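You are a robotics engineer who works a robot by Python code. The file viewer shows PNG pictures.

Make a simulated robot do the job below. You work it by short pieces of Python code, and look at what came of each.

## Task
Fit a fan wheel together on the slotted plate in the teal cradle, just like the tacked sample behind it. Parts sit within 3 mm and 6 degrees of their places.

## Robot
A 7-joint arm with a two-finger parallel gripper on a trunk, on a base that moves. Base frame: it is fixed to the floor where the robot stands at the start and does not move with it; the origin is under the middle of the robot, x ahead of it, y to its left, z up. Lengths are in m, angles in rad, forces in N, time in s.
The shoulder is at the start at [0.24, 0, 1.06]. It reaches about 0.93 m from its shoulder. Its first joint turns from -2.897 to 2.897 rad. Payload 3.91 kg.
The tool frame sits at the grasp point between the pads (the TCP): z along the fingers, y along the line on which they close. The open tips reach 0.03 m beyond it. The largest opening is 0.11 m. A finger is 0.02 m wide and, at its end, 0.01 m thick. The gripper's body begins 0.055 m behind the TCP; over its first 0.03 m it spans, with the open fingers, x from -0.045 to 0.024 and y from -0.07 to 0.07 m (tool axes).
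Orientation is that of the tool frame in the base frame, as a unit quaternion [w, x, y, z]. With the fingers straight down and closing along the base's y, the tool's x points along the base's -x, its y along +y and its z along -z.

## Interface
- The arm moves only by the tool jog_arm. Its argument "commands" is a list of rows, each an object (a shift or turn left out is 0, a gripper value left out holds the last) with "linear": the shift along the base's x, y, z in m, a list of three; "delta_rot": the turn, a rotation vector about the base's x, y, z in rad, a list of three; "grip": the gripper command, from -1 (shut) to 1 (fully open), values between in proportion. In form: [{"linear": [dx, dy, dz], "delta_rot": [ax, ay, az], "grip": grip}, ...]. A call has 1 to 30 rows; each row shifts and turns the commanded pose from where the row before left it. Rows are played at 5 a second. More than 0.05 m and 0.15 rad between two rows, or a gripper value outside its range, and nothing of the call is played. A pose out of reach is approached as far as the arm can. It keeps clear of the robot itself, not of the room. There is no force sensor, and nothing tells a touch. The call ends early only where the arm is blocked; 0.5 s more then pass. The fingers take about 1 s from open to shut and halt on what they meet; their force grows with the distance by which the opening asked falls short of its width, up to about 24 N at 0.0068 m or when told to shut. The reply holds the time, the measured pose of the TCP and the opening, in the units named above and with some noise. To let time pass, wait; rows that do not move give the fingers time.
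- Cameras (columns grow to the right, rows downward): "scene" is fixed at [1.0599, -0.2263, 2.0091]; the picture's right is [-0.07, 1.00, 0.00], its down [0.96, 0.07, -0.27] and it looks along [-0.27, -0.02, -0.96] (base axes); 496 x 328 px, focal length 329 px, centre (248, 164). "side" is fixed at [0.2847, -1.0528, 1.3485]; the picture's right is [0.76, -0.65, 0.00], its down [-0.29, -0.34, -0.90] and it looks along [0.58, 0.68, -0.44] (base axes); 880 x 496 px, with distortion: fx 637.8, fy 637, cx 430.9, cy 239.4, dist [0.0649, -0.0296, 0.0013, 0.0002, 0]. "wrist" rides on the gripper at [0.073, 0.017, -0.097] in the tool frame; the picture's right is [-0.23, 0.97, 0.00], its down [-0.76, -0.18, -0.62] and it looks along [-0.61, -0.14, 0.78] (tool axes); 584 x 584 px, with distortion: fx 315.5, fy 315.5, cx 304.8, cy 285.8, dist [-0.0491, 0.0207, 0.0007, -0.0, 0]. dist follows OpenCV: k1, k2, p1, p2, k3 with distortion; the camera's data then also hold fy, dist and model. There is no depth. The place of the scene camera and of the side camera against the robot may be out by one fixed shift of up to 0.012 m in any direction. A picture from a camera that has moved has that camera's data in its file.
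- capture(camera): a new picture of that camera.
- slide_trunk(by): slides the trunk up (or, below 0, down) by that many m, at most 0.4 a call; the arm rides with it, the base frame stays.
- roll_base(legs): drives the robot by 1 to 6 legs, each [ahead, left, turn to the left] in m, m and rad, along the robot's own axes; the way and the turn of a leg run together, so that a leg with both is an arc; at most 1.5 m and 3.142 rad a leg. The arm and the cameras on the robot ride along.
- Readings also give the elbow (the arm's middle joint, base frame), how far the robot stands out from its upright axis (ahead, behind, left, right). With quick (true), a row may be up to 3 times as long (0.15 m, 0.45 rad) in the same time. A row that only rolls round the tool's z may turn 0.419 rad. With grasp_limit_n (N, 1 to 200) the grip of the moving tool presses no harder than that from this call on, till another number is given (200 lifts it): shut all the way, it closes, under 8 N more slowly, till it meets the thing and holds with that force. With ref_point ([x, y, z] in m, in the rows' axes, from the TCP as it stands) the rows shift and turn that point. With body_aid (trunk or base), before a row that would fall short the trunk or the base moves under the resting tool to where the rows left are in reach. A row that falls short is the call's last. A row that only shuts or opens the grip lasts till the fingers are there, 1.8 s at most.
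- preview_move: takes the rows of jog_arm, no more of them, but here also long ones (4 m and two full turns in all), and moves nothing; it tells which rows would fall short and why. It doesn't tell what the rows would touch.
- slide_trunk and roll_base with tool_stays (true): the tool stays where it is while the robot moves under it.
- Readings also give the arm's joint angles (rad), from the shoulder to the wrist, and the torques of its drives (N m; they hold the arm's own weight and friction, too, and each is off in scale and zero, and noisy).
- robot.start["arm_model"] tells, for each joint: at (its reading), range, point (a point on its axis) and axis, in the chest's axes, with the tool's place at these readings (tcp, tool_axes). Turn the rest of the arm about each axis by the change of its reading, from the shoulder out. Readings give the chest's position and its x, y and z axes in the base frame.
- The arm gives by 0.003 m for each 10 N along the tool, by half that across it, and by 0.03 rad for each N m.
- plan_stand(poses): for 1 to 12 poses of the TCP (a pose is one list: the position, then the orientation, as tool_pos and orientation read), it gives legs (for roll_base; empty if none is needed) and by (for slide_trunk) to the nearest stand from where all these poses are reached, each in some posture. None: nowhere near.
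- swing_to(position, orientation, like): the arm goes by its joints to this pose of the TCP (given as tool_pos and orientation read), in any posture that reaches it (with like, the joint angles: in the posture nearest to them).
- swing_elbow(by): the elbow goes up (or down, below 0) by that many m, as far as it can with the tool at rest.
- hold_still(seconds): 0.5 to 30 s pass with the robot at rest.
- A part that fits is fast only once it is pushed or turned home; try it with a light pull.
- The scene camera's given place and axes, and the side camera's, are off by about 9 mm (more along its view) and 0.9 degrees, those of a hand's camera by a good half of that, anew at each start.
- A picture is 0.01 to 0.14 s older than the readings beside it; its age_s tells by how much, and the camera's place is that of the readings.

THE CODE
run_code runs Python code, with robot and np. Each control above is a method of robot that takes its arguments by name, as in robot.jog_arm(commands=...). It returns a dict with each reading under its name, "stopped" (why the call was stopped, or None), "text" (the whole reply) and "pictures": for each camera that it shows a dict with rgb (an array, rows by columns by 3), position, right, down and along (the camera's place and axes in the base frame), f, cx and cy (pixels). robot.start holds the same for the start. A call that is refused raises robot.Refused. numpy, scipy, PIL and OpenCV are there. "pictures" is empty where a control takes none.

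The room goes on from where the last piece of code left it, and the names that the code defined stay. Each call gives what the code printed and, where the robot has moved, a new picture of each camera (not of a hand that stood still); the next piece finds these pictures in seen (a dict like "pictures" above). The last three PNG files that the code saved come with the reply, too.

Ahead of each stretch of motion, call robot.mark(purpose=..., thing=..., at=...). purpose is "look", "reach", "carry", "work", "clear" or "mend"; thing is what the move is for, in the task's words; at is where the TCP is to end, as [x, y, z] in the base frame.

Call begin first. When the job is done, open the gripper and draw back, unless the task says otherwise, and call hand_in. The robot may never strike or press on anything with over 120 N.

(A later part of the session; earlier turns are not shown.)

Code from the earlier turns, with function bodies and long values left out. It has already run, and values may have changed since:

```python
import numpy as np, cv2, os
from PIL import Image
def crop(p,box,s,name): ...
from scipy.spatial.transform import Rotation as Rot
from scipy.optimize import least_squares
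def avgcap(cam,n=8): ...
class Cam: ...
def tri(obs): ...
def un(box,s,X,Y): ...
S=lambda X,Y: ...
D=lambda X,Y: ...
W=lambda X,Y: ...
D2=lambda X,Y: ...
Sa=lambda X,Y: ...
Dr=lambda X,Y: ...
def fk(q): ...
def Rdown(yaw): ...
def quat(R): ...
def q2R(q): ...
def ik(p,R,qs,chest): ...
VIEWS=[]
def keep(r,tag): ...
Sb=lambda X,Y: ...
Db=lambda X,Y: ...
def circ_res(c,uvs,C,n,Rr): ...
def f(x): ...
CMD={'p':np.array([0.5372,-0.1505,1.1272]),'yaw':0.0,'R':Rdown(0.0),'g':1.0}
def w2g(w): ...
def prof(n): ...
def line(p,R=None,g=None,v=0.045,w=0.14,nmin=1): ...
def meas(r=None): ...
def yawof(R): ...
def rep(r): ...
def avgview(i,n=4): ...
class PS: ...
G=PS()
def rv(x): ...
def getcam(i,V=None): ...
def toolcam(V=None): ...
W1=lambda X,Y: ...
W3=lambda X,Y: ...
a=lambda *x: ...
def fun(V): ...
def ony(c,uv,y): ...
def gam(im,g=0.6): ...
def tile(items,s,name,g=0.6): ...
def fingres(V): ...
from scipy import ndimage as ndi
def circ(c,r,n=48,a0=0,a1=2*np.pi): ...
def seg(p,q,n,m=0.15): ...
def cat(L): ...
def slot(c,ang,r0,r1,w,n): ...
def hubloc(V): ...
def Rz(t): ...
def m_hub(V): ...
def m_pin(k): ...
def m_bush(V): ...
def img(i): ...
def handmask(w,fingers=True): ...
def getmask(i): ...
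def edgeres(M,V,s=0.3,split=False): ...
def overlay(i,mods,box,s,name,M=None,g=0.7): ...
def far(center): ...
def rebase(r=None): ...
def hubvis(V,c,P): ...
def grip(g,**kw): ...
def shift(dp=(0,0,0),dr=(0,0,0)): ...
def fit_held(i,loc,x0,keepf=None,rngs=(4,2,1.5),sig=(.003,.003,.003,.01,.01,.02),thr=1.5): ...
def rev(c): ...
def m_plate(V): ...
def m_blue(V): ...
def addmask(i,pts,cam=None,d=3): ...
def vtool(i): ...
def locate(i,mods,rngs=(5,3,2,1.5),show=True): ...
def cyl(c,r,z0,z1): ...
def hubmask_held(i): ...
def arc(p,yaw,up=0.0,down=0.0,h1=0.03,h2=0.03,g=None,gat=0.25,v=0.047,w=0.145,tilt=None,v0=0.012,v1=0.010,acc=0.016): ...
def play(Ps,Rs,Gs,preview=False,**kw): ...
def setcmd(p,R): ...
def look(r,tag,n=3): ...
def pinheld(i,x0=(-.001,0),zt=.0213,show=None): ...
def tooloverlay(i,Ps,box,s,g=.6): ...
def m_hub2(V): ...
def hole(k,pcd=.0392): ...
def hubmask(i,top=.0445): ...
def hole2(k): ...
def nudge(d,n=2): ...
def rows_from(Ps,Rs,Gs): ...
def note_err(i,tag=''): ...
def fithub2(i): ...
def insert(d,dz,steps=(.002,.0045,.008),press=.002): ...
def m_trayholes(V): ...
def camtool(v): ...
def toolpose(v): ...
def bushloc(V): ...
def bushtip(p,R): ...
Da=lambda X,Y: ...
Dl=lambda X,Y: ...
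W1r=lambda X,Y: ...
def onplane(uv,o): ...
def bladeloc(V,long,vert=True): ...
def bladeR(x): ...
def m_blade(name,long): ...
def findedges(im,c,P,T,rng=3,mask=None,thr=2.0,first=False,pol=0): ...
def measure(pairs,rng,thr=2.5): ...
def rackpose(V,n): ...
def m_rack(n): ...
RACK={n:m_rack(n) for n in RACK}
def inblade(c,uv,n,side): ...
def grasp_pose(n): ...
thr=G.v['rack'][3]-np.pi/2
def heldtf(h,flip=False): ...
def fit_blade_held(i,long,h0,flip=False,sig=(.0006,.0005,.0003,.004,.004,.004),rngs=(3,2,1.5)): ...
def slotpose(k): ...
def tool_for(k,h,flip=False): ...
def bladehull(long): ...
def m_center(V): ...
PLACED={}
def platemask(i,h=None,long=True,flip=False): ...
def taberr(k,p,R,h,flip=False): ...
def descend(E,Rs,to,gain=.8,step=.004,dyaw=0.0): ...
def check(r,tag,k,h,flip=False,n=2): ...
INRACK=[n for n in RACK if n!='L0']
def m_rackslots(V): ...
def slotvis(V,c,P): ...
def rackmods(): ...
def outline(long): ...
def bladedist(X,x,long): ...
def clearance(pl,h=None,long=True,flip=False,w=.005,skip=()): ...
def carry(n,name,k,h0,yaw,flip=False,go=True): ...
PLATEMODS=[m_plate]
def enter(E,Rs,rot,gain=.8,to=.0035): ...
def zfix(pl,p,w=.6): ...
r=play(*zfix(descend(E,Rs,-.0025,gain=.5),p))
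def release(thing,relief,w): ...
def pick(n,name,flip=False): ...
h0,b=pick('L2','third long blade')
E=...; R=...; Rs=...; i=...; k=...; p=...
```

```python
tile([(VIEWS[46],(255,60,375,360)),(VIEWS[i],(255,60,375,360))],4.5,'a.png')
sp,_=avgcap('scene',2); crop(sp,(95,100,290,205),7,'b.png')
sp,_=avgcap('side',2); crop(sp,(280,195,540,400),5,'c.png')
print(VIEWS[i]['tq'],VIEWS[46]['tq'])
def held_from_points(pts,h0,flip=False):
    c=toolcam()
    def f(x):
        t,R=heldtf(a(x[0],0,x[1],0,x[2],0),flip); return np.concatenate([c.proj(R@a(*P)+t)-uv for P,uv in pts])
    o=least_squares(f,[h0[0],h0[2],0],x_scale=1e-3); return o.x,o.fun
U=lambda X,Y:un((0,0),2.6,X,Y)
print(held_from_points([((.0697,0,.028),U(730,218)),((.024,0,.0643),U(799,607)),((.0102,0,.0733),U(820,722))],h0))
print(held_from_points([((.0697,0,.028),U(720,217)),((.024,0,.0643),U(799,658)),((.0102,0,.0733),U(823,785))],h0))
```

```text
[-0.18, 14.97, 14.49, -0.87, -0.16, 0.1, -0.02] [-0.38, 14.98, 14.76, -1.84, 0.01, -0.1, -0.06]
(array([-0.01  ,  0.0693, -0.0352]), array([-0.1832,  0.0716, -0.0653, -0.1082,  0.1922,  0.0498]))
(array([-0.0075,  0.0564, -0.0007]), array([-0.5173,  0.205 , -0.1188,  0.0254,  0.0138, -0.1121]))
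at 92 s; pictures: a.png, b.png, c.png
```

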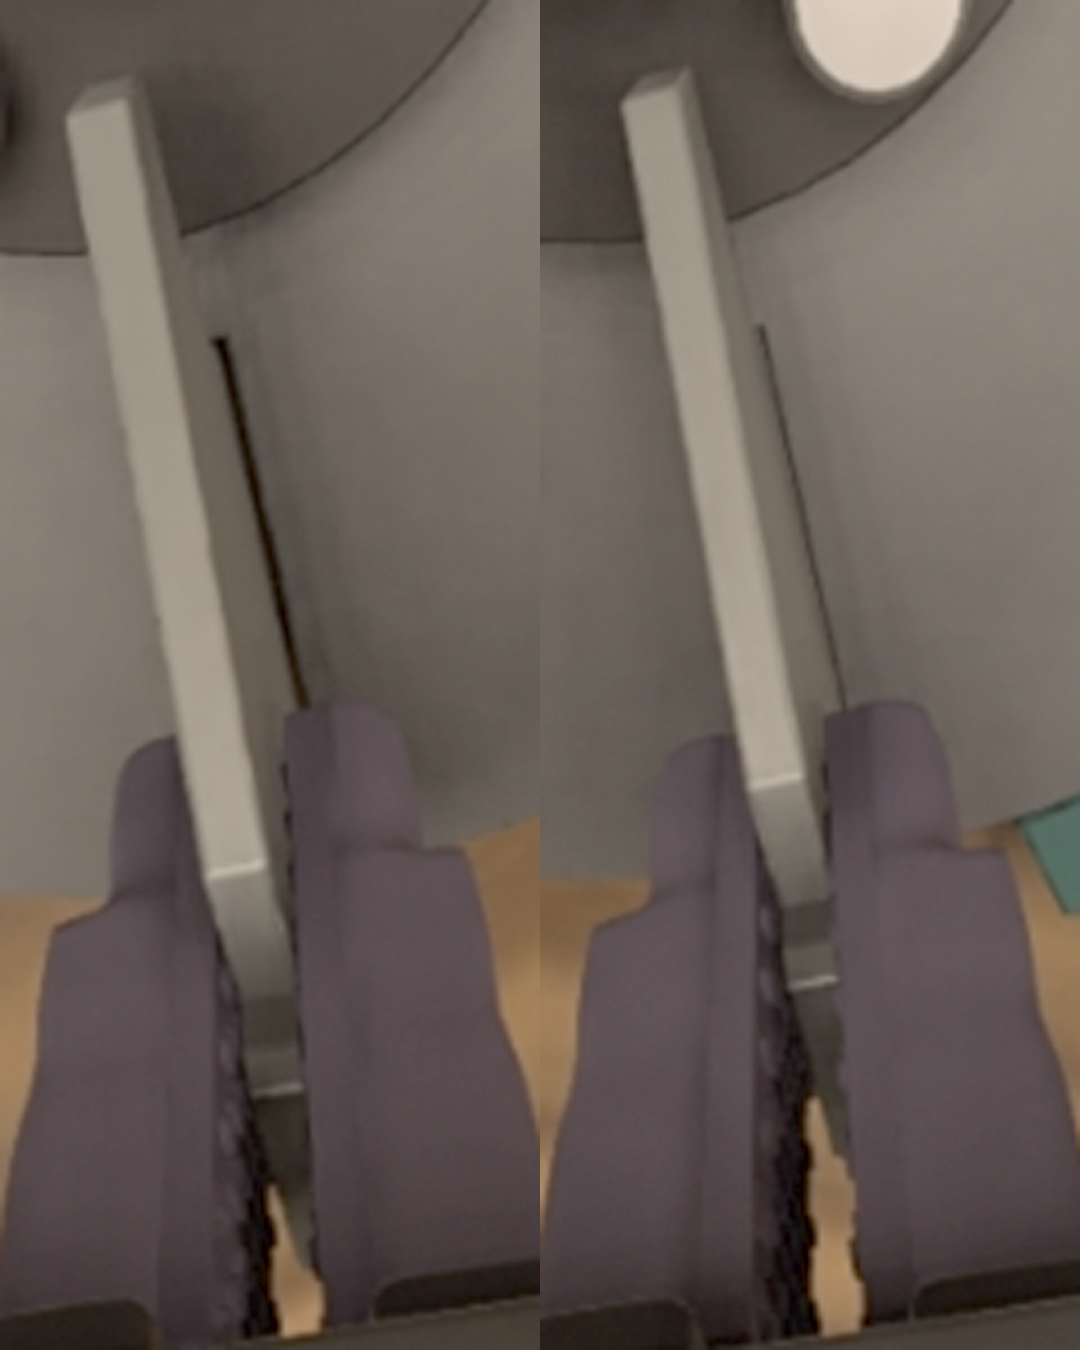

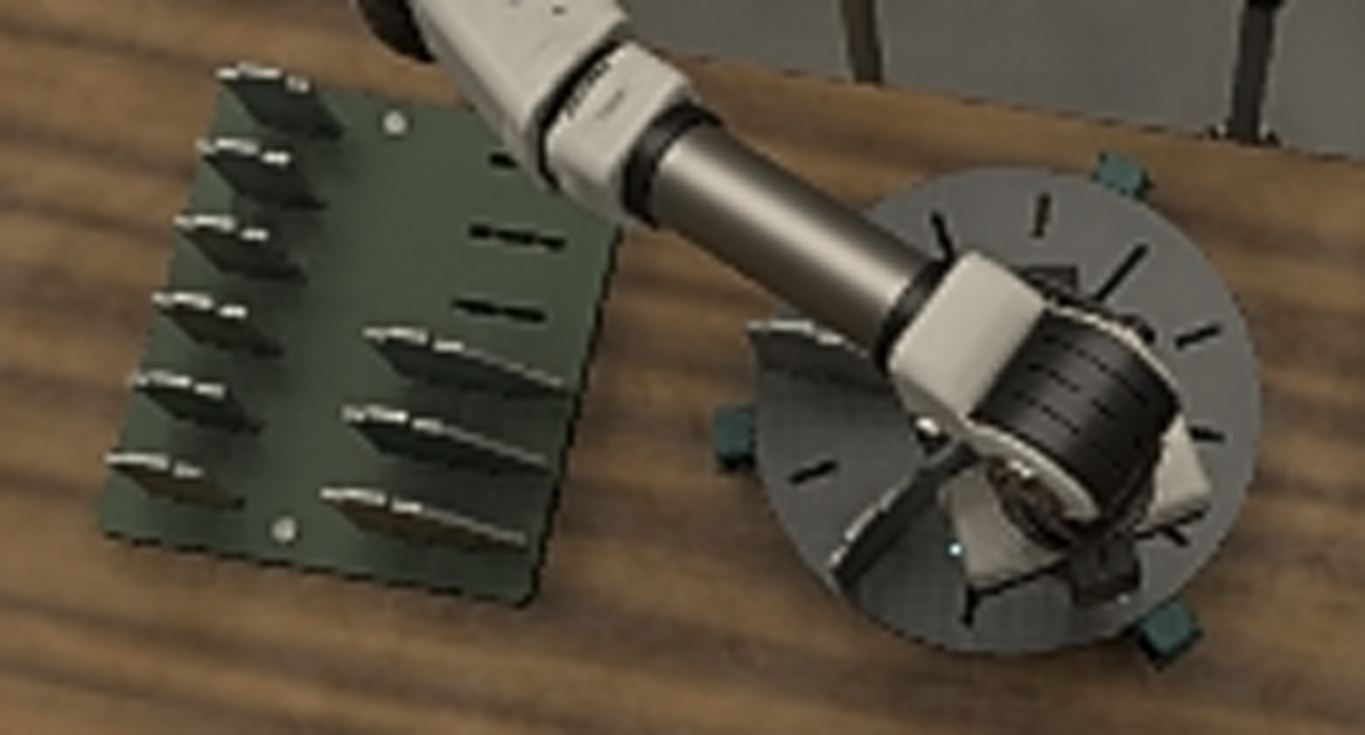

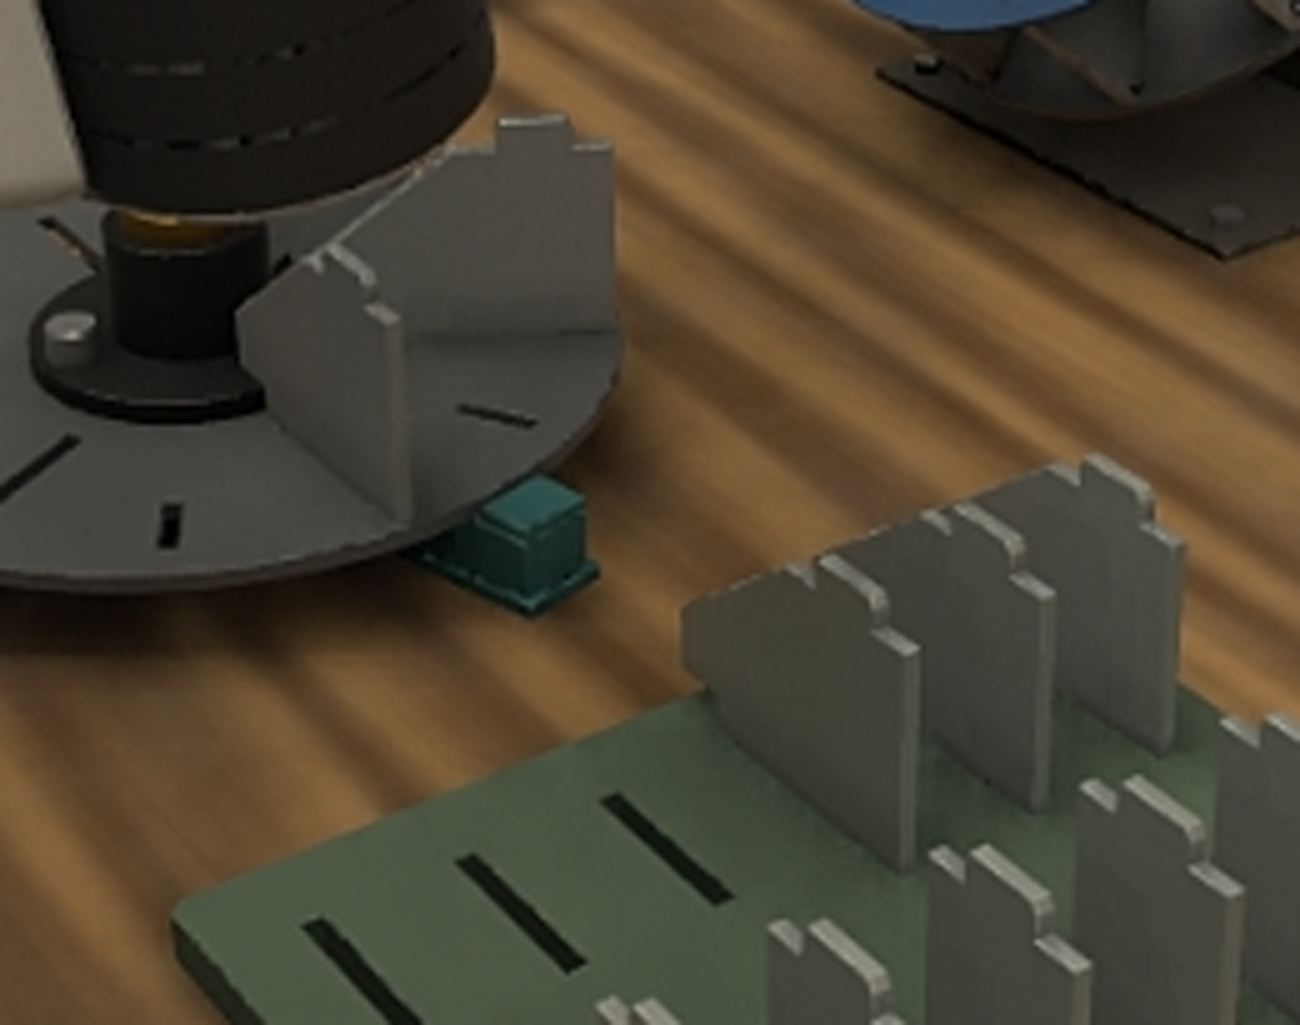

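```python
h1,Pw,e_,m=fit_blade_held(i,True,[-.010,0,.0702,0,-.035,0],sig=(.002,.0005,.002,.004,.03,.004)); print(h1*1e3,e_,m)
E,rot,Rs=taberr(k,p,R,h1)
h0=a(h1[0],0,h1[2],0,h1[4],0); tp,tR=tool_for(k,h0); print((tp-p)*1e3,Rot.from_matrix(tR@R.T).as_rotvec()*1e3)
robot.mark(purpose='work',thing='third long blade',at=tp.tolist())
e=p-CMD['p']
r=play(*line(tp-.6*e+[0,0,-.0025],tR,nmin=3)); i=look(r,'L2in',2); platemask(i,h0); p,R=locate(i,[m_plate])
h1,Pw,e_,m=fit_blade_held(i,True,h0,sig=(.002,.0005,.002,.004,.03,.004)); print(h1*1e3,e_,m,r['joint torques']); E,rot,Rs=taberr(k,p,R,h1)
Image.fromarray(tooloverlay(i,Pw,(250,60,380,370),4.5)).save('a.png')
```

```text
[-10.3555  -0.137   70.5169   0.9156 -16.0242  -2.3897] 0.1415025654302764 26
  slot 7: along -1.98 across (outer, inner) 0.44 0.60  height 1.24 0.23  rot [ 2.8 20.2  3.2]
[-0.5817 -0.0431 -0.9156] [-6.8177 19.1432 -0.7709]
t 92.7 n 3 pos [0.8006, -0.2373, 0.9393] err mm [0.1 2.  2.8] rot mrad [  4. -11.   1.] w 0.0051 stopped None q [ 0.81  1.68 -1.44  1.83 -1.43  1.67 -2.53] elb [0.5934, -0.5272, 1.1044]
view 52 n 71 med px 0.26 d [-0.3 -0.7  0.1 -2.1 -2.3  1. ] tool [ 0.8016 -0.2388  0.9394] err mm [1.03 0.56 2.92] rot [  0.6 -13.3   1.4]
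[-9.8957 -0.141  70.8223  0.7856 -9.5922 -2.6481] 0.20317928664211804 25 [1.2, 12.96, 10.26, -0.24, 0.62, 0.87, -0.06]
  slot 7: along -1.55 across (outer, inner) 0.26 0.47  height -0.27 -0.56  rot [5.8 5.9 4.1]
at 93 s; pictures: scene, wrist, side, a.png
```

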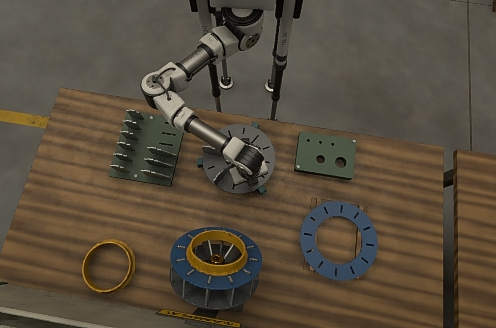

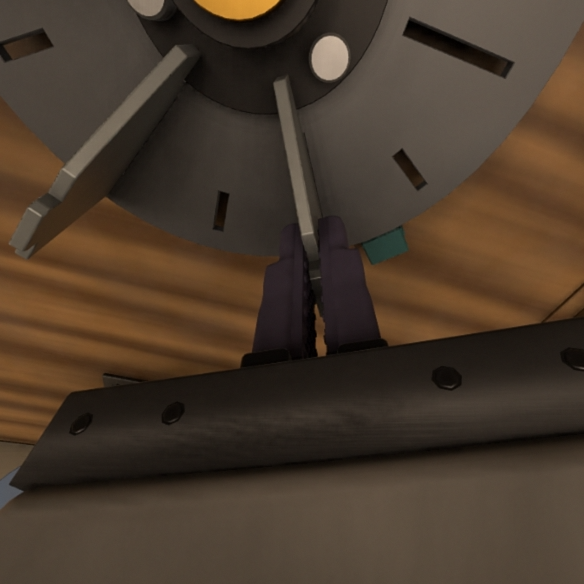

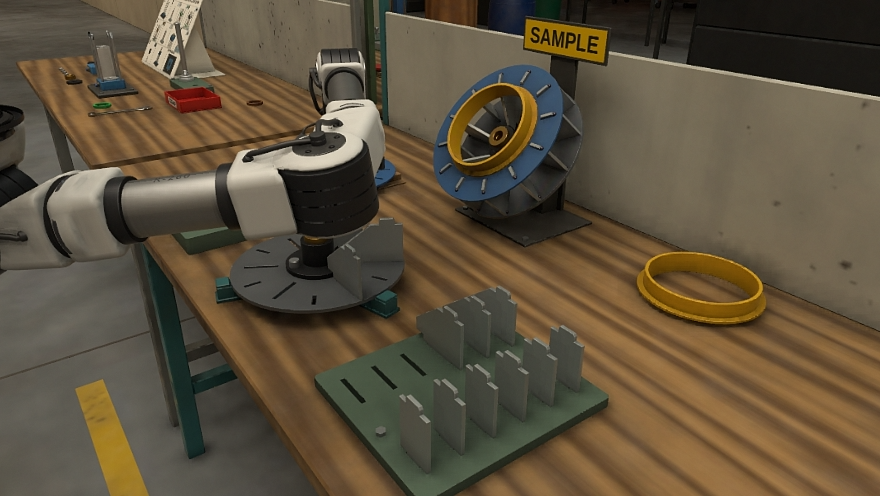

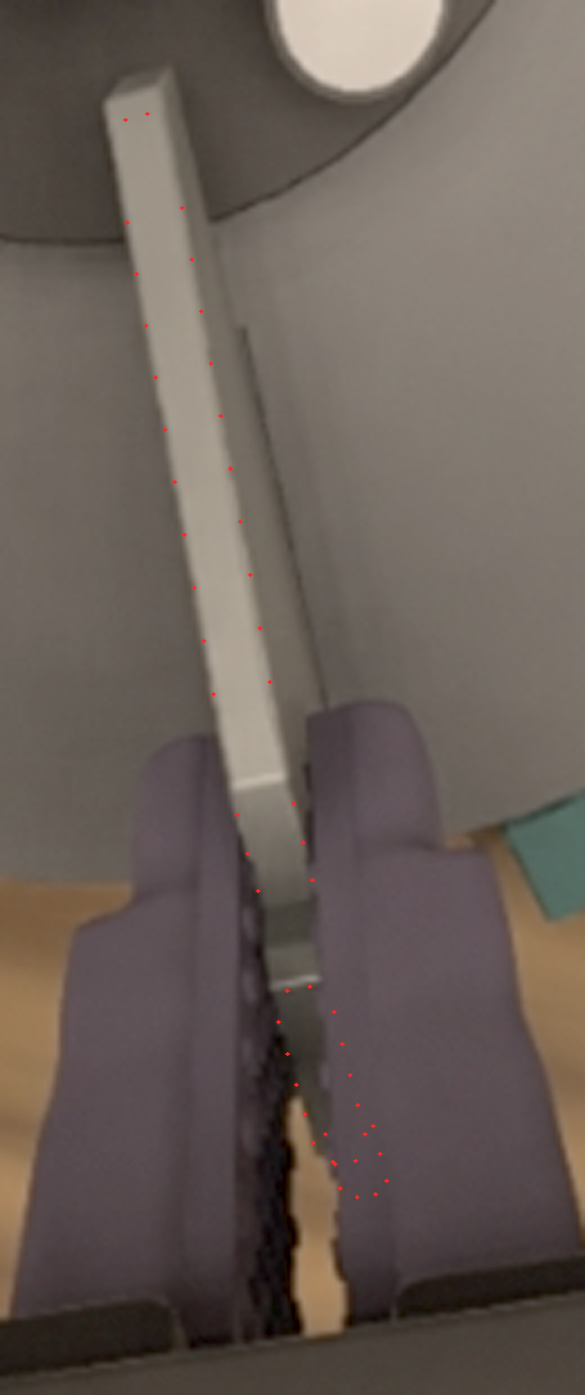

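```python
r=release('third long blade',0,.022); i=look(r,'L2free',3); PLACED[7]=slotpose(7); platemask(i); p,R=locate(i,[m_plate])
def m_placed(k):
    n='B%d'%k
    if n not in G.v: G.add(n,np.zeros(6),[.001,.0005,.001,.03,.01,.01])
    def f(V):
        P,T=bladeloc(V,k%2==1); x=slotpose(k); d=V[n]; R=bladeR(x)@rv(d[3:]); return P@R.T+x[:3]+bladeR(x)@d[:3],T@R.T
    f.pol=1; f.__name__=n; return f
MB={k:m_placed(k) for k in range(12)}
def fitplaced(i,ks,rngs=(4,2.5,1.5)):
    v=VIEWS[i]; m=v.pop('mask',None)
    for k in ks:
        for rng in rngs:
            M=measure([(i,MB[k])],rng,4); G.solve(['B%d'%k],lambda V:edgeres(M,V,.4),fs=1.5)
        print('blade',k,(G.v['B%d'%k]*1e3).round(1),len(M[0][2]))
    if m is not None: v['mask']=m
overlay(i,[MB[5],MB[7]],(0,20,420,380),3.5,'a.png')
fitplaced(i,[5,7])
```

```text
grip t 93.4 w 0.0219 pos [0.7989, -0.2376, 0.9371] None
view 53 n 67 med px 0.32 d [ 0.5 -1.2 -0.5 -0.3  0.1 -0.5] tool [ 0.7997 -0.239   0.9363] err mm [-0.8   0.27 -0.16] rot [-3.4 -4.5  0.5]
blade 5 [-0.4  0.   0.   4.5  0.1 -5.8] 48
blade 7 [ 0.6 -0.3 -0.4 -2.6 -6.6  7.2] 37
at 93 s; pictures: scene, wrist, side, a.png
```

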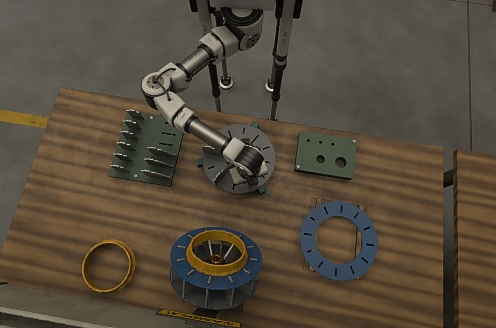

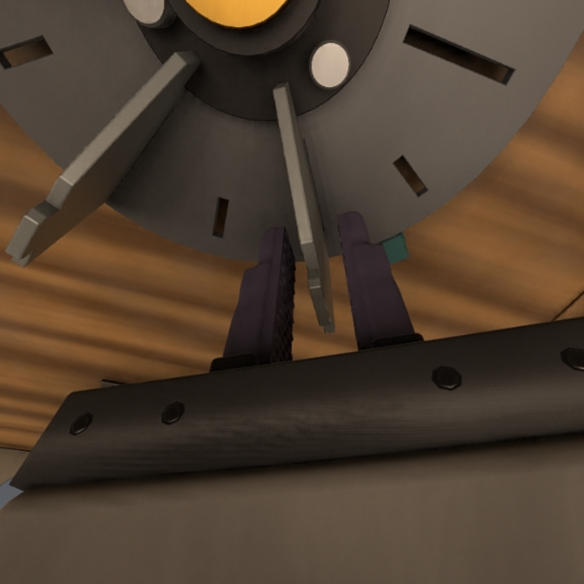

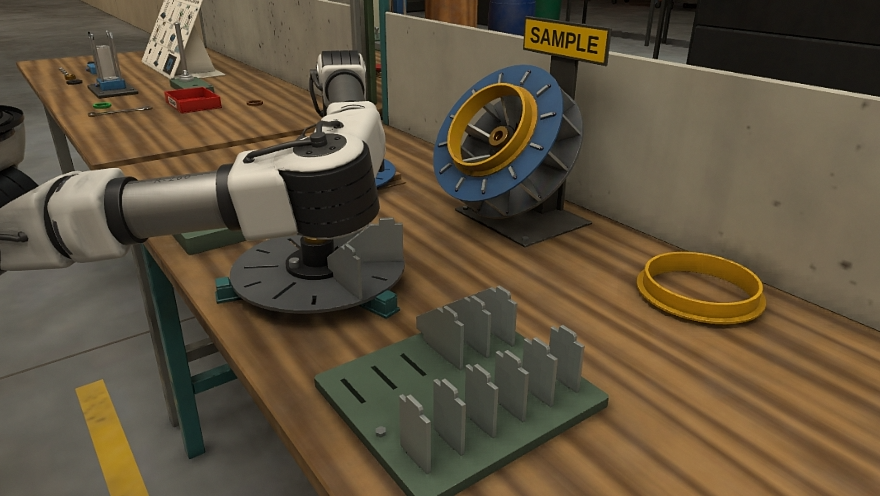

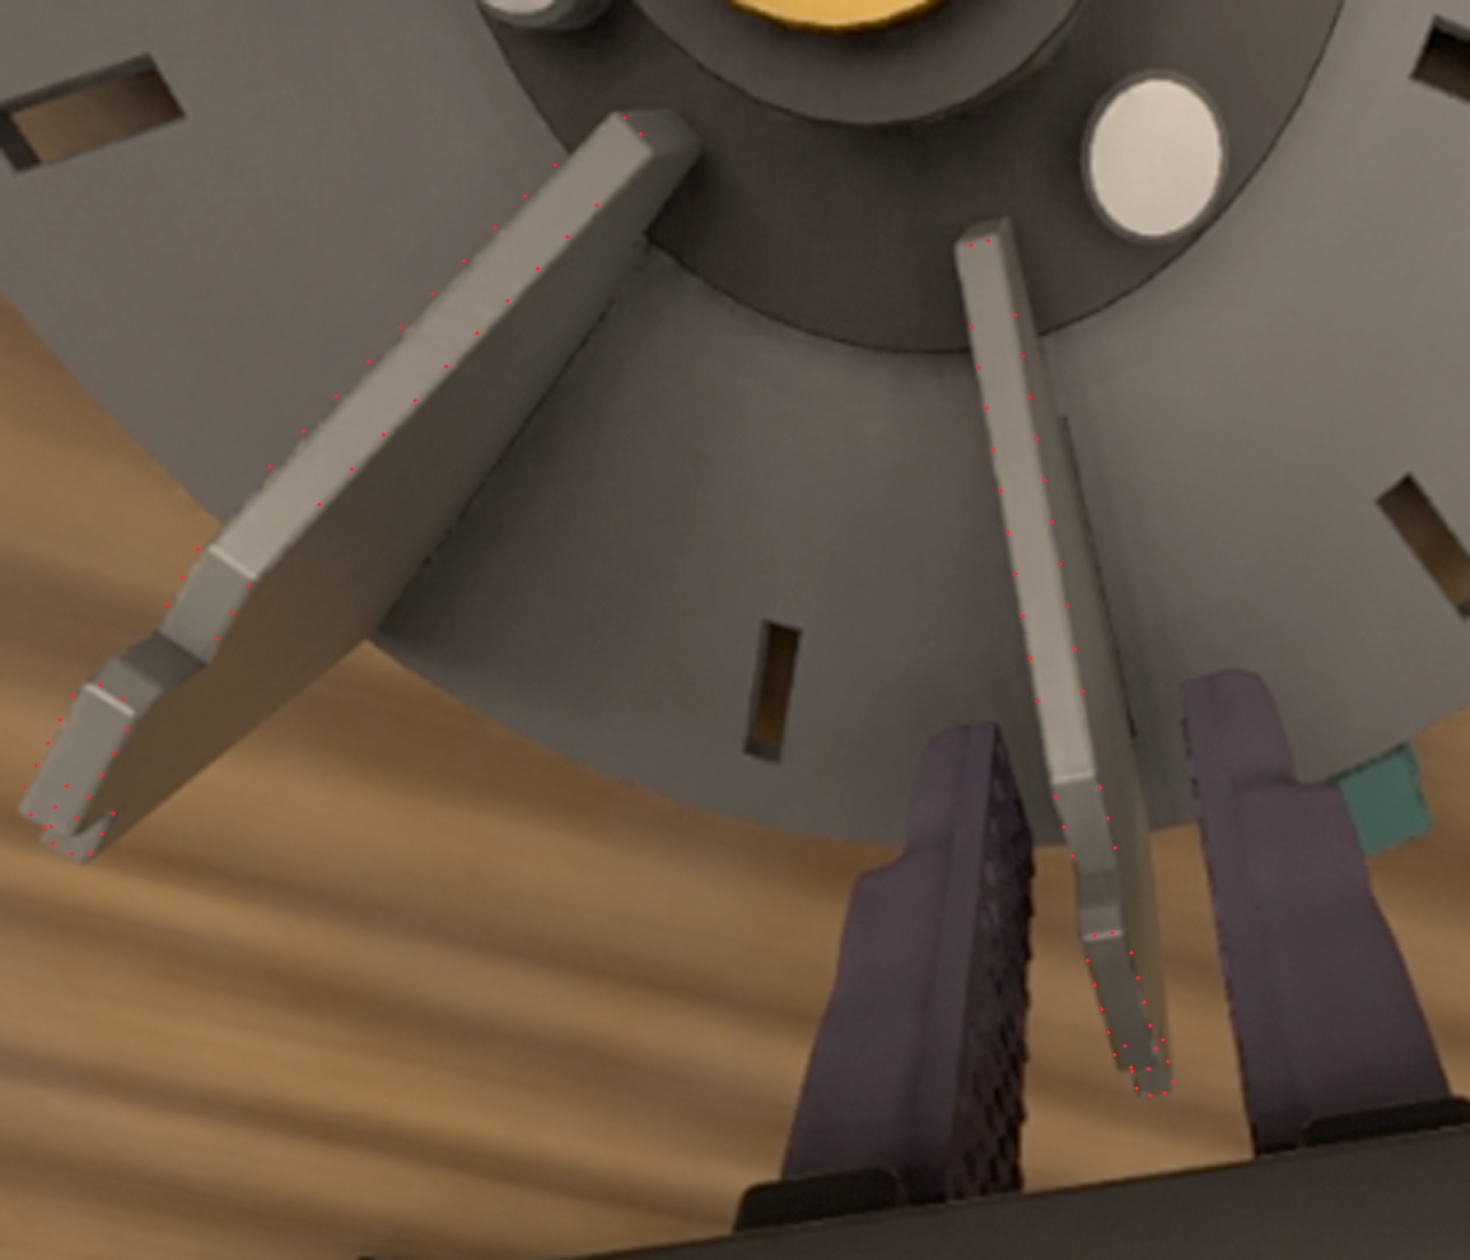

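```python
def toprofile(i,h,long,flip=False):
    t,R=heldtf(h,flip); tc=toolcam()
    if flip: A,B=a(-.024,0,.030),a(-.004,0,.0735)
    else: A,B=(a(.045,0,.047),a(.004,0,.0735)) if long else (a(.024,0,.045),a(.004,0,.0735))
    u0,u1=tc.proj(R@A+t),tc.proj(R@B+t); L=np.linalg.norm(u1-u0); d=(u1-u0)/L; n=a(-d[1],d[0]); s=np.arange(0,L,.25)
    pts=u0+s[:,None,None]*d+np.linspace(-2.5,2.5,7)[None,:,None]*n
    pr=np.log(ndi.map_coordinates(img(i).mean(-1),[pts[...,1],pts[...,0]],order=1).mean(1)+8)
    return np.abs(ndi.gaussian_filter1d(pr,3,order=1))
def slip(i,j,h,long,flip=False):
    A,B=toprofile(i,h,long,flip),toprofile(j,h,long,flip); A=np.sqrt(A);B=np.sqrt(B);A-=A.mean();B-=B.mean()
    c=np.correlate(B,A,'full')/np.linalg.norm(A)/np.linalg.norm(B); m=np.argmax(c); return (m-len(A)+1)*.25,round(c[m],2)
S_={}
def takeout(n,name,k,h0,flip=False):
    long=n[0]=='L'; r=grip(-1); ig=look(r,n+'grip',2); S_['ig']=ig
    if not .0035<r['width']<.006: print('BAD WIDTH'); return False
    INRACK.remove(n); robot.mark(purpose='carry',thing=name,at=tool_for(k,h0,flip)[0].tolist())
    A=CMD['p']; r=play([A+[0,0,z] for z in (.002,.0055,.010,.018,.026)],[CMD['R']]*5,[-1]*5); j=look(r,n+'out',2); S_['io']=j
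    s=slip(ig,j,h0,long,flip); print('  slip px',s,'tq',r['joint torques'])
    tile([(VIEWS[ig],(255,60,375,360)),(VIEWS[j],(255,60,375,360))],4,'b.png')
    return abs(s[0])<=1.0 and s[1]>.5
def carry(n,name,k,h0,yaw,flip=False):
    long=n[0]=='L'
    tp,tR=tool_for(k,h0,flip); yaw=yaw+(yawof(tR)-yaw+np.pi)%(2*np.pi)-np.pi; tilt=Rot.from_matrix(tR@Rdown(yaw).T).as_rotvec()
    for up,down,h1,h2 in ((.03,.04,.05,.04),(.045,.05,.05,.045),(.055,.065,.05,.04),(.065,.078,.045,.035),(.075,.088,.045,.035)):
        pl=arc(tp+[0,0,.0135],yaw,up=up,down=down,h1=h1,h2=h2,v0=.018,v1=0.004,acc=0.014,tilt=tilt); c=clearance(pl,h0,long,flip)
        if c[0][0]>10: break
    print('up',up,'clear',c,'rows',len(pl[0])); pv=play(*pl,preview=True)['text']
    if 'every row is in reach' not in pv or c[0][0]<=8: print(pv); return None
    r=play(*pl); i=look(r,n+'hover'); platemask(i,h0,long,flip); p,R=locate(i,PLATEMODS); note_err(i,'long')
    print('  slip px',slip(S_['ig'],i,h0,long,flip))
    t,Rh=heldtf(h0,flip); Pw=bladeloc(G.v,long)[0]@Rh.T+t
    o=overlay(i,PLATEMODS,(0,0,584,380),2.6,None)
    for q in (toolcam().proj(Pw)+.5)*2.6-.5: cv2.circle(o,(int(q[0]*16),int(q[1]*16)),22,(40,255,40),-1,cv2.LINE_AA,4)
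    Image.fromarray(o).save('a.png')
    return (i,p,R)+taberr(k,p,R,h0,flip)
print(slip(39,40,a(-.0077,0,.056,0,0,0),True),slip(39,41,a(-.0077,0,.056,0,0,0),True),slip(46,51,a(-.0077,0,.057,0,0,0),True))
k=1; h0,b=pick('L3','fourth long blade')
if abs(b[1])<.0015 and takeout('L3','fourth long blade',k,h0):
    i,p,R,E,rot,Rs=carry('L3','fourth long blade',k,h0,np.radians(-155))
```

```text
(np.float64(0.0), np.float32(0.94)) (np.float64(0.0), np.float32(0.91)) (np.float64(-23.5), np.float32(0.58))
up 0.06 clear [(np.float64(8.2), '7'), (np.float64(13.9), 'L3'), (np.float64(21.5), 'L4')] rows 18
t 97.5 n 18 pos [0.7174, -0.5664, 0.9698] err mm [0.1 2.5 1.7] rot mrad [0. 6. 1.] w 0.0219 stopped None q [ 1.54  1.78 -1.44  1.82 -1.33  1.65 -1.17] elb [0.3645, -0.6419, 1.141]
view 54 n 191 med px 0.24 d [-0.5 -1.  -0.5 -1.   2.2  2.7] tool [ 0.7174 -0.5675  0.9692] err mm [0.08 1.38 1.03] rot [0.1 7.5 4.6]
t 99.2 n 6 pos [0.717, -0.5697, 0.9103] err mm [-0.2  0.1  0.8] rot mrad [0. 6. 1.] w 0.0219 stopped None q [ 1.54  1.71 -1.53  1.86 -1.43  1.57 -1.17] elb [0.3659, -0.65, 1.1129]
view 55 n 161 med px 0.29 d [-0.   0.3  0.  -0.8  1.4  1.8] tool [ 0.7173 -0.5704  0.9104] err mm [ 0.02 -0.61  0.96] rot [-0.1  6.9  5.2]
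blade in tool [-6.45  0.26 57.29] [-6.9  0.8  5.2]
grip t 99.9 w 0.0049 pos [0.7171, -0.5697, 0.9102] None
t 101.3 n 5 pos [0.7169, -0.5712, 0.9358] err mm [-0.3 -1.4  0.3] rot mrad [0. 6. 7.] w 0.0049 stopped None q [ 1.54  1.74 -1.49  1.84 -1.38  1.6  -1.18] elb [0.366, -0.6449, 1.1257]
  slip px (np.float64(0.0), np.float32(0.93)) tq [0.88, 15.52, 15.0, -1.65, -0.04, -0.06, -0.15]
up 0.045 clear [(np.float64(11.1), 'hub'), (np.float64(15.5), '3'), (np.float64(19.0), 'L4')] rows 12
t 104.0 n 12 pos [0.6205, -0.3206, 0.9402] err mm [-1.7  1.1  0.6] rot mrad [-2. -1.  1.] w 0.0049 stopped None q [ 1.36  1.85 -1.37  2.44 -1.24  1.49  0.66] elb [0.4255, -0.6225, 1.1643]
view 58 n 72 med px 0.25 d [-0.5 -0.  -0.4 -0.5  1.9  0.1] tool [ 0.6207 -0.3214  0.9398] err mm [-1.53  0.37  0.19] rot [-1.5  0.9  1.8]
  slip px (np.float64(-0.25), np.float32(0.79))
  slot 1: along -1.32 across (outer, inner) 0.90 0.99  height 13.71 13.64  rot [-1.   1.5  1.8]
at 104 s; pictures: scene, wrist, side, b.png, a.png
```

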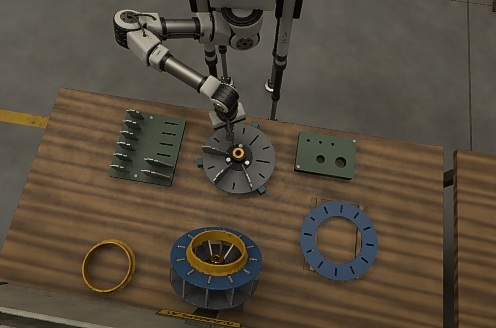

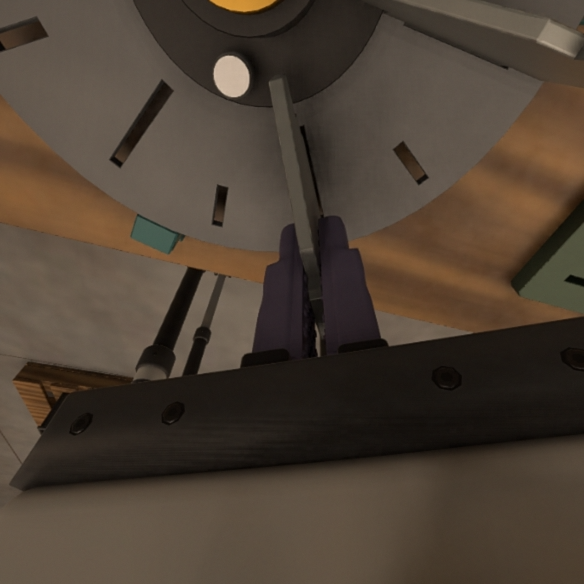

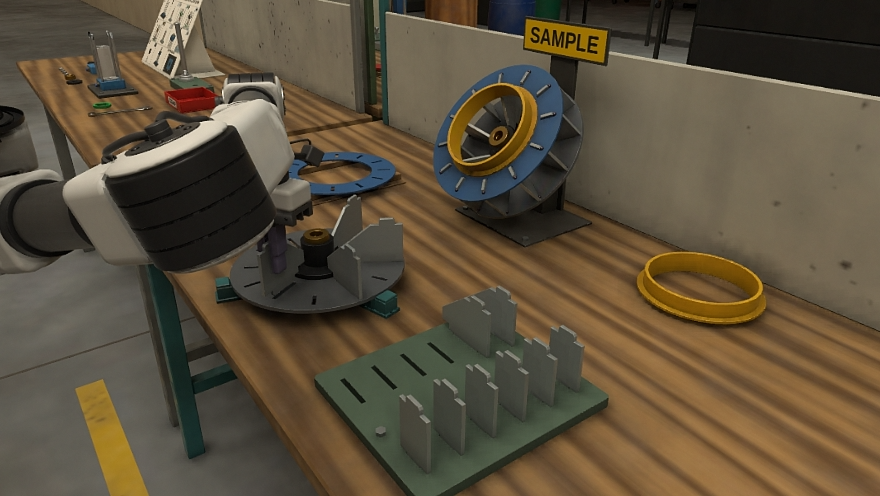

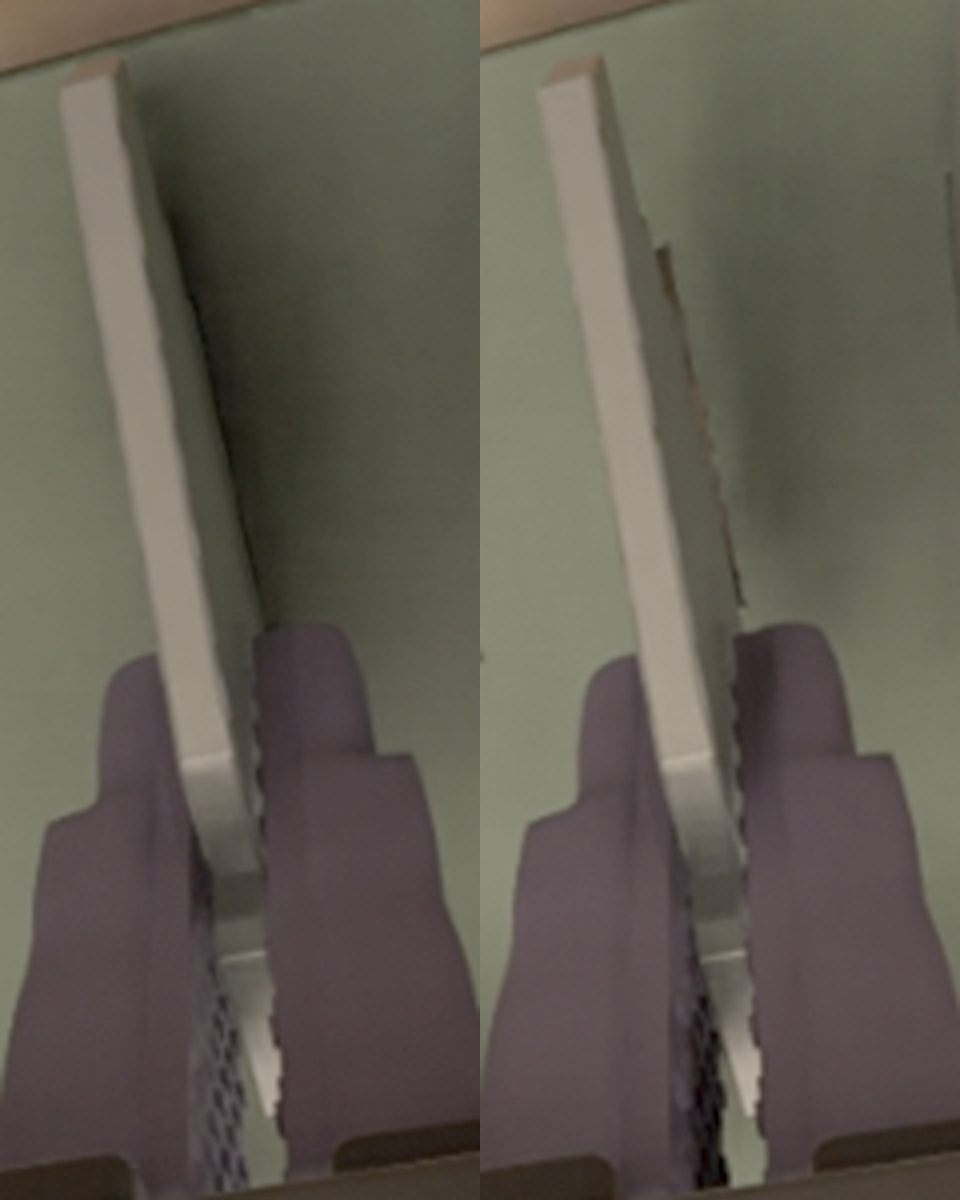

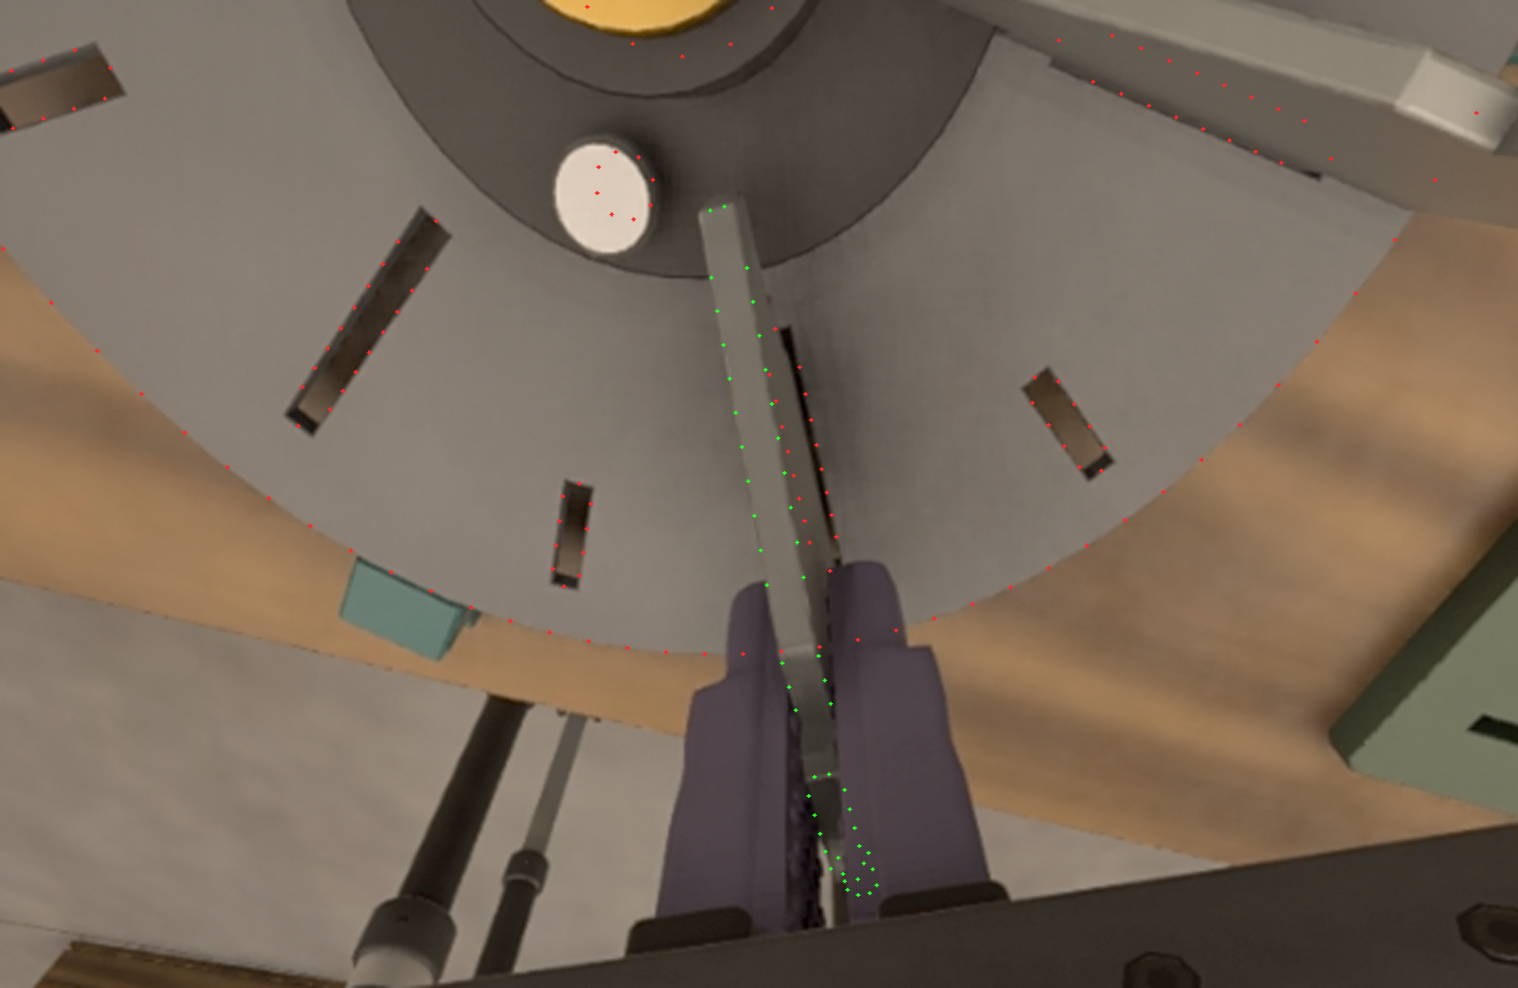

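```python
def check(r,tag,k,h,flip=False,n=2):
    i=look(r,tag,n); platemask(i,h,k%2==1,flip); p,R=locate(i,PLATEMODS)
    print('  slip px',slip(S_['ig'],i,h,k%2==1,flip),'tq',r['joint torques'])
    return (i,p,R)+taberr(k,p,R,h,flip)
def seat(n,k,h0,st,flip=False):
    i,p,R,E,rot,Rs=st
    r=play(*zfix(enter(E,Rs,rot),p)); st=check(r,n+'enter',k,h0,flip); i,p,R,E,rot,Rs=st; note_err(i,'enter')
    if E[2]>.0052 and ((p-CMD['p'])[2]>.0018 or abs(E[1])>.0006): print('NOT IN YET'); return st,False
    r=play(*zfix(descend(E,Rs,-.0028,gain=.5),p)); st=check(r,n+'in',k,h0,flip)
    return st,st[3][2]<.0006
st,ok=seat('L3',k,h0,(i,p,R,E,rot,Rs)); print(ok)
```

```text
t 105.1 n 4 pos [0.6223, -0.3225, 0.9293] err mm [-1.2 -0.5 -0.3] rot mrad [-2.  3.  3.] w 0.0049 stopped None q [ 1.35  1.84 -1.41  2.44 -1.28  1.47  0.66] elb [0.4282, -0.6255, 1.1624]
view 59 n 68 med px 0.31 d [-0.2  0.9  1.  -1.6 -0.2 -1.7] tool [ 0.6226 -0.3213  0.9301] err mm [-0.9   0.72  0.56] rot [-3.5  1.9  2. ]
  slip px (np.float64(-0.25), np.float32(0.81)) tq [-0.85, 10.2, 12.15, -3.36, -0.42, -0.32, -0.13]
  slot 1: along 0.36 across (outer, inner) 0.11 0.21  height 4.04 3.89  rot [-2.4  3.2  2. ]
t 105.7 n 2 pos [0.6218, -0.321, 0.9262] err mm [-1.6  1.1  3.1] rot mrad [-2. -1.  3.] w 0.0049 stopped None q [ 1.35  1.83 -1.42  2.44 -1.29  1.47  0.66] elb [0.4283, -0.6256, 1.1581]
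view 60 n 66 med px 0.24 d [ 0.3 -1.1  0.2  0.7  0.5  1.5] tool [ 0.6227 -0.3219  0.9264] err mm [-0.67  0.23  3.22] rot [-0.1 -0.6  4.1]
  slip px (np.float64(-0.25), np.float32(0.82)) tq [0.04, 9.91, 7.37, -2.49, -0.77, -0.42, -0.2]
  slot 1: along 0.39 across (outer, inner) -0.41 -0.21  height 0.22 0.25  rot [-0.3 -0.5  4.1]
True
at 106 s; pictures: scene, wrist, side
```

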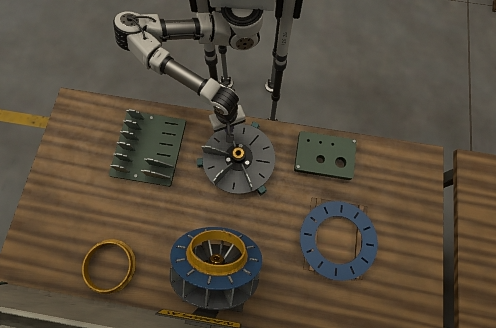

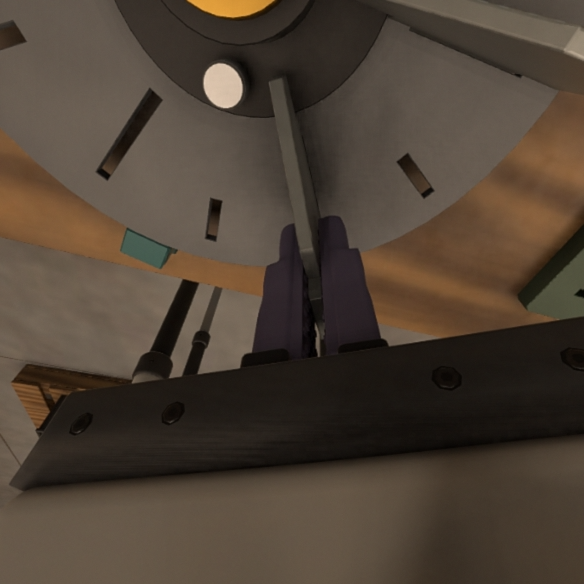

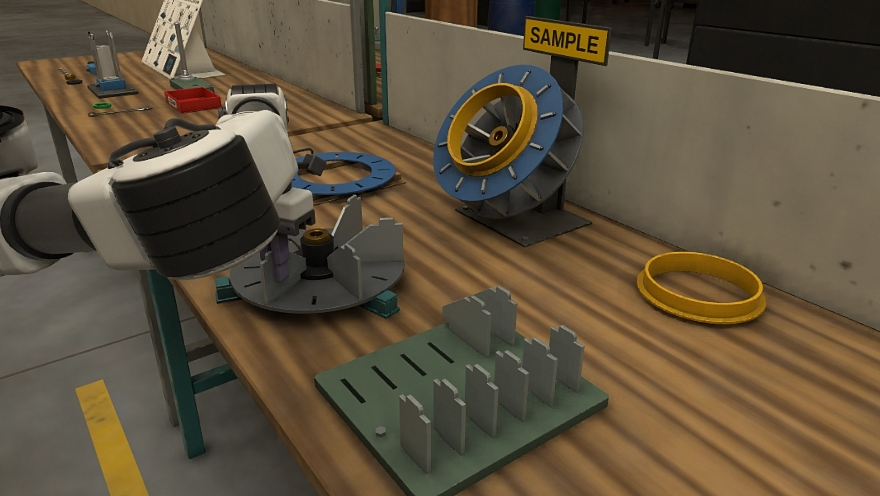

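```python
def letgo(name,k):
    r=release(name,0,.022); i=look(r,'free%d'%k,2); PLACED[k]=slotpose(k); platemask(i); locate(i,PLATEMODS); fitplaced(i,[k],(3,2,1.5))
    overlay(i,[MB[j] for j in PLACED],(0,0,584,380),2,'c.png')
letgo('fourth long blade',1)
k=11; h0,b=pick('L4','fifth long blade')
if abs(b[1])<.0015 and takeout('L4','fifth long blade',k,h0):
    st=carry('L4','fifth long blade',k,h0,np.radians(-215))
```

```text
grip t 106.6 w 0.0218 pos [0.6234, -0.3215, 0.9236] None
view 61 n 62 med px 0.26 d [0.3 0.3 0.4 1.1 0.5 0.3] tool [ 0.6242 -0.3218  0.9232] err mm [0.83 0.31 0.07] rot [0.3 0.3 3.1]
blade 1 [ 0.7 -0.1  0.   4.  -2.2  0.4] 33
up 0.09 clear [(np.float64(7.0), '1'), (np.float64(13.9), 'L4'), (np.float64(21.5), 'L5')] rows 11
t 109.1 n 11 pos [0.7561, -0.5736, 0.9668] err mm [-3.  -1.  -1.3] rot mrad [-4.  7. -2.] w 0.0218 stopped None q [ 1.42  1.7  -1.4   1.69 -1.42  1.72 -1.18] elb [0.405, -0.6398, 1.1167]
view 62 n 160 med px 0.26 d [-0.3  0.6 -0.1  2.4  1.1  3.2] tool [ 0.7561 -0.5726  0.9671] err mm [-2.98  0.03 -1.02] rot [-1.4  7.9  1.4]
t 110.7 n 6 pos [0.7606, -0.5725, 0.9116] err mm [-0.5  0.2  0.8] rot mrad [-5.  6. -3.] w 0.0218 stopped None q [ 1.42  1.64 -1.49  1.71 -1.5   1.65 -1.18] elb [0.4105, -0.6435, 1.0881]
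view 63 n 129 med px 0.21 d [-0.2 -0.3 -0.4 -0.2  1.1  0.6] tool [ 0.761  -0.5732  0.9113] err mm [-0.04 -0.57  0.52] rot [-5.5  5.9 -2.2]
blade in tool [-7.24 -1.61 58.24] [-5.4  6.  -2.2]
at 111 s; pictures: scene, wrist, side, c.png, a.png
```

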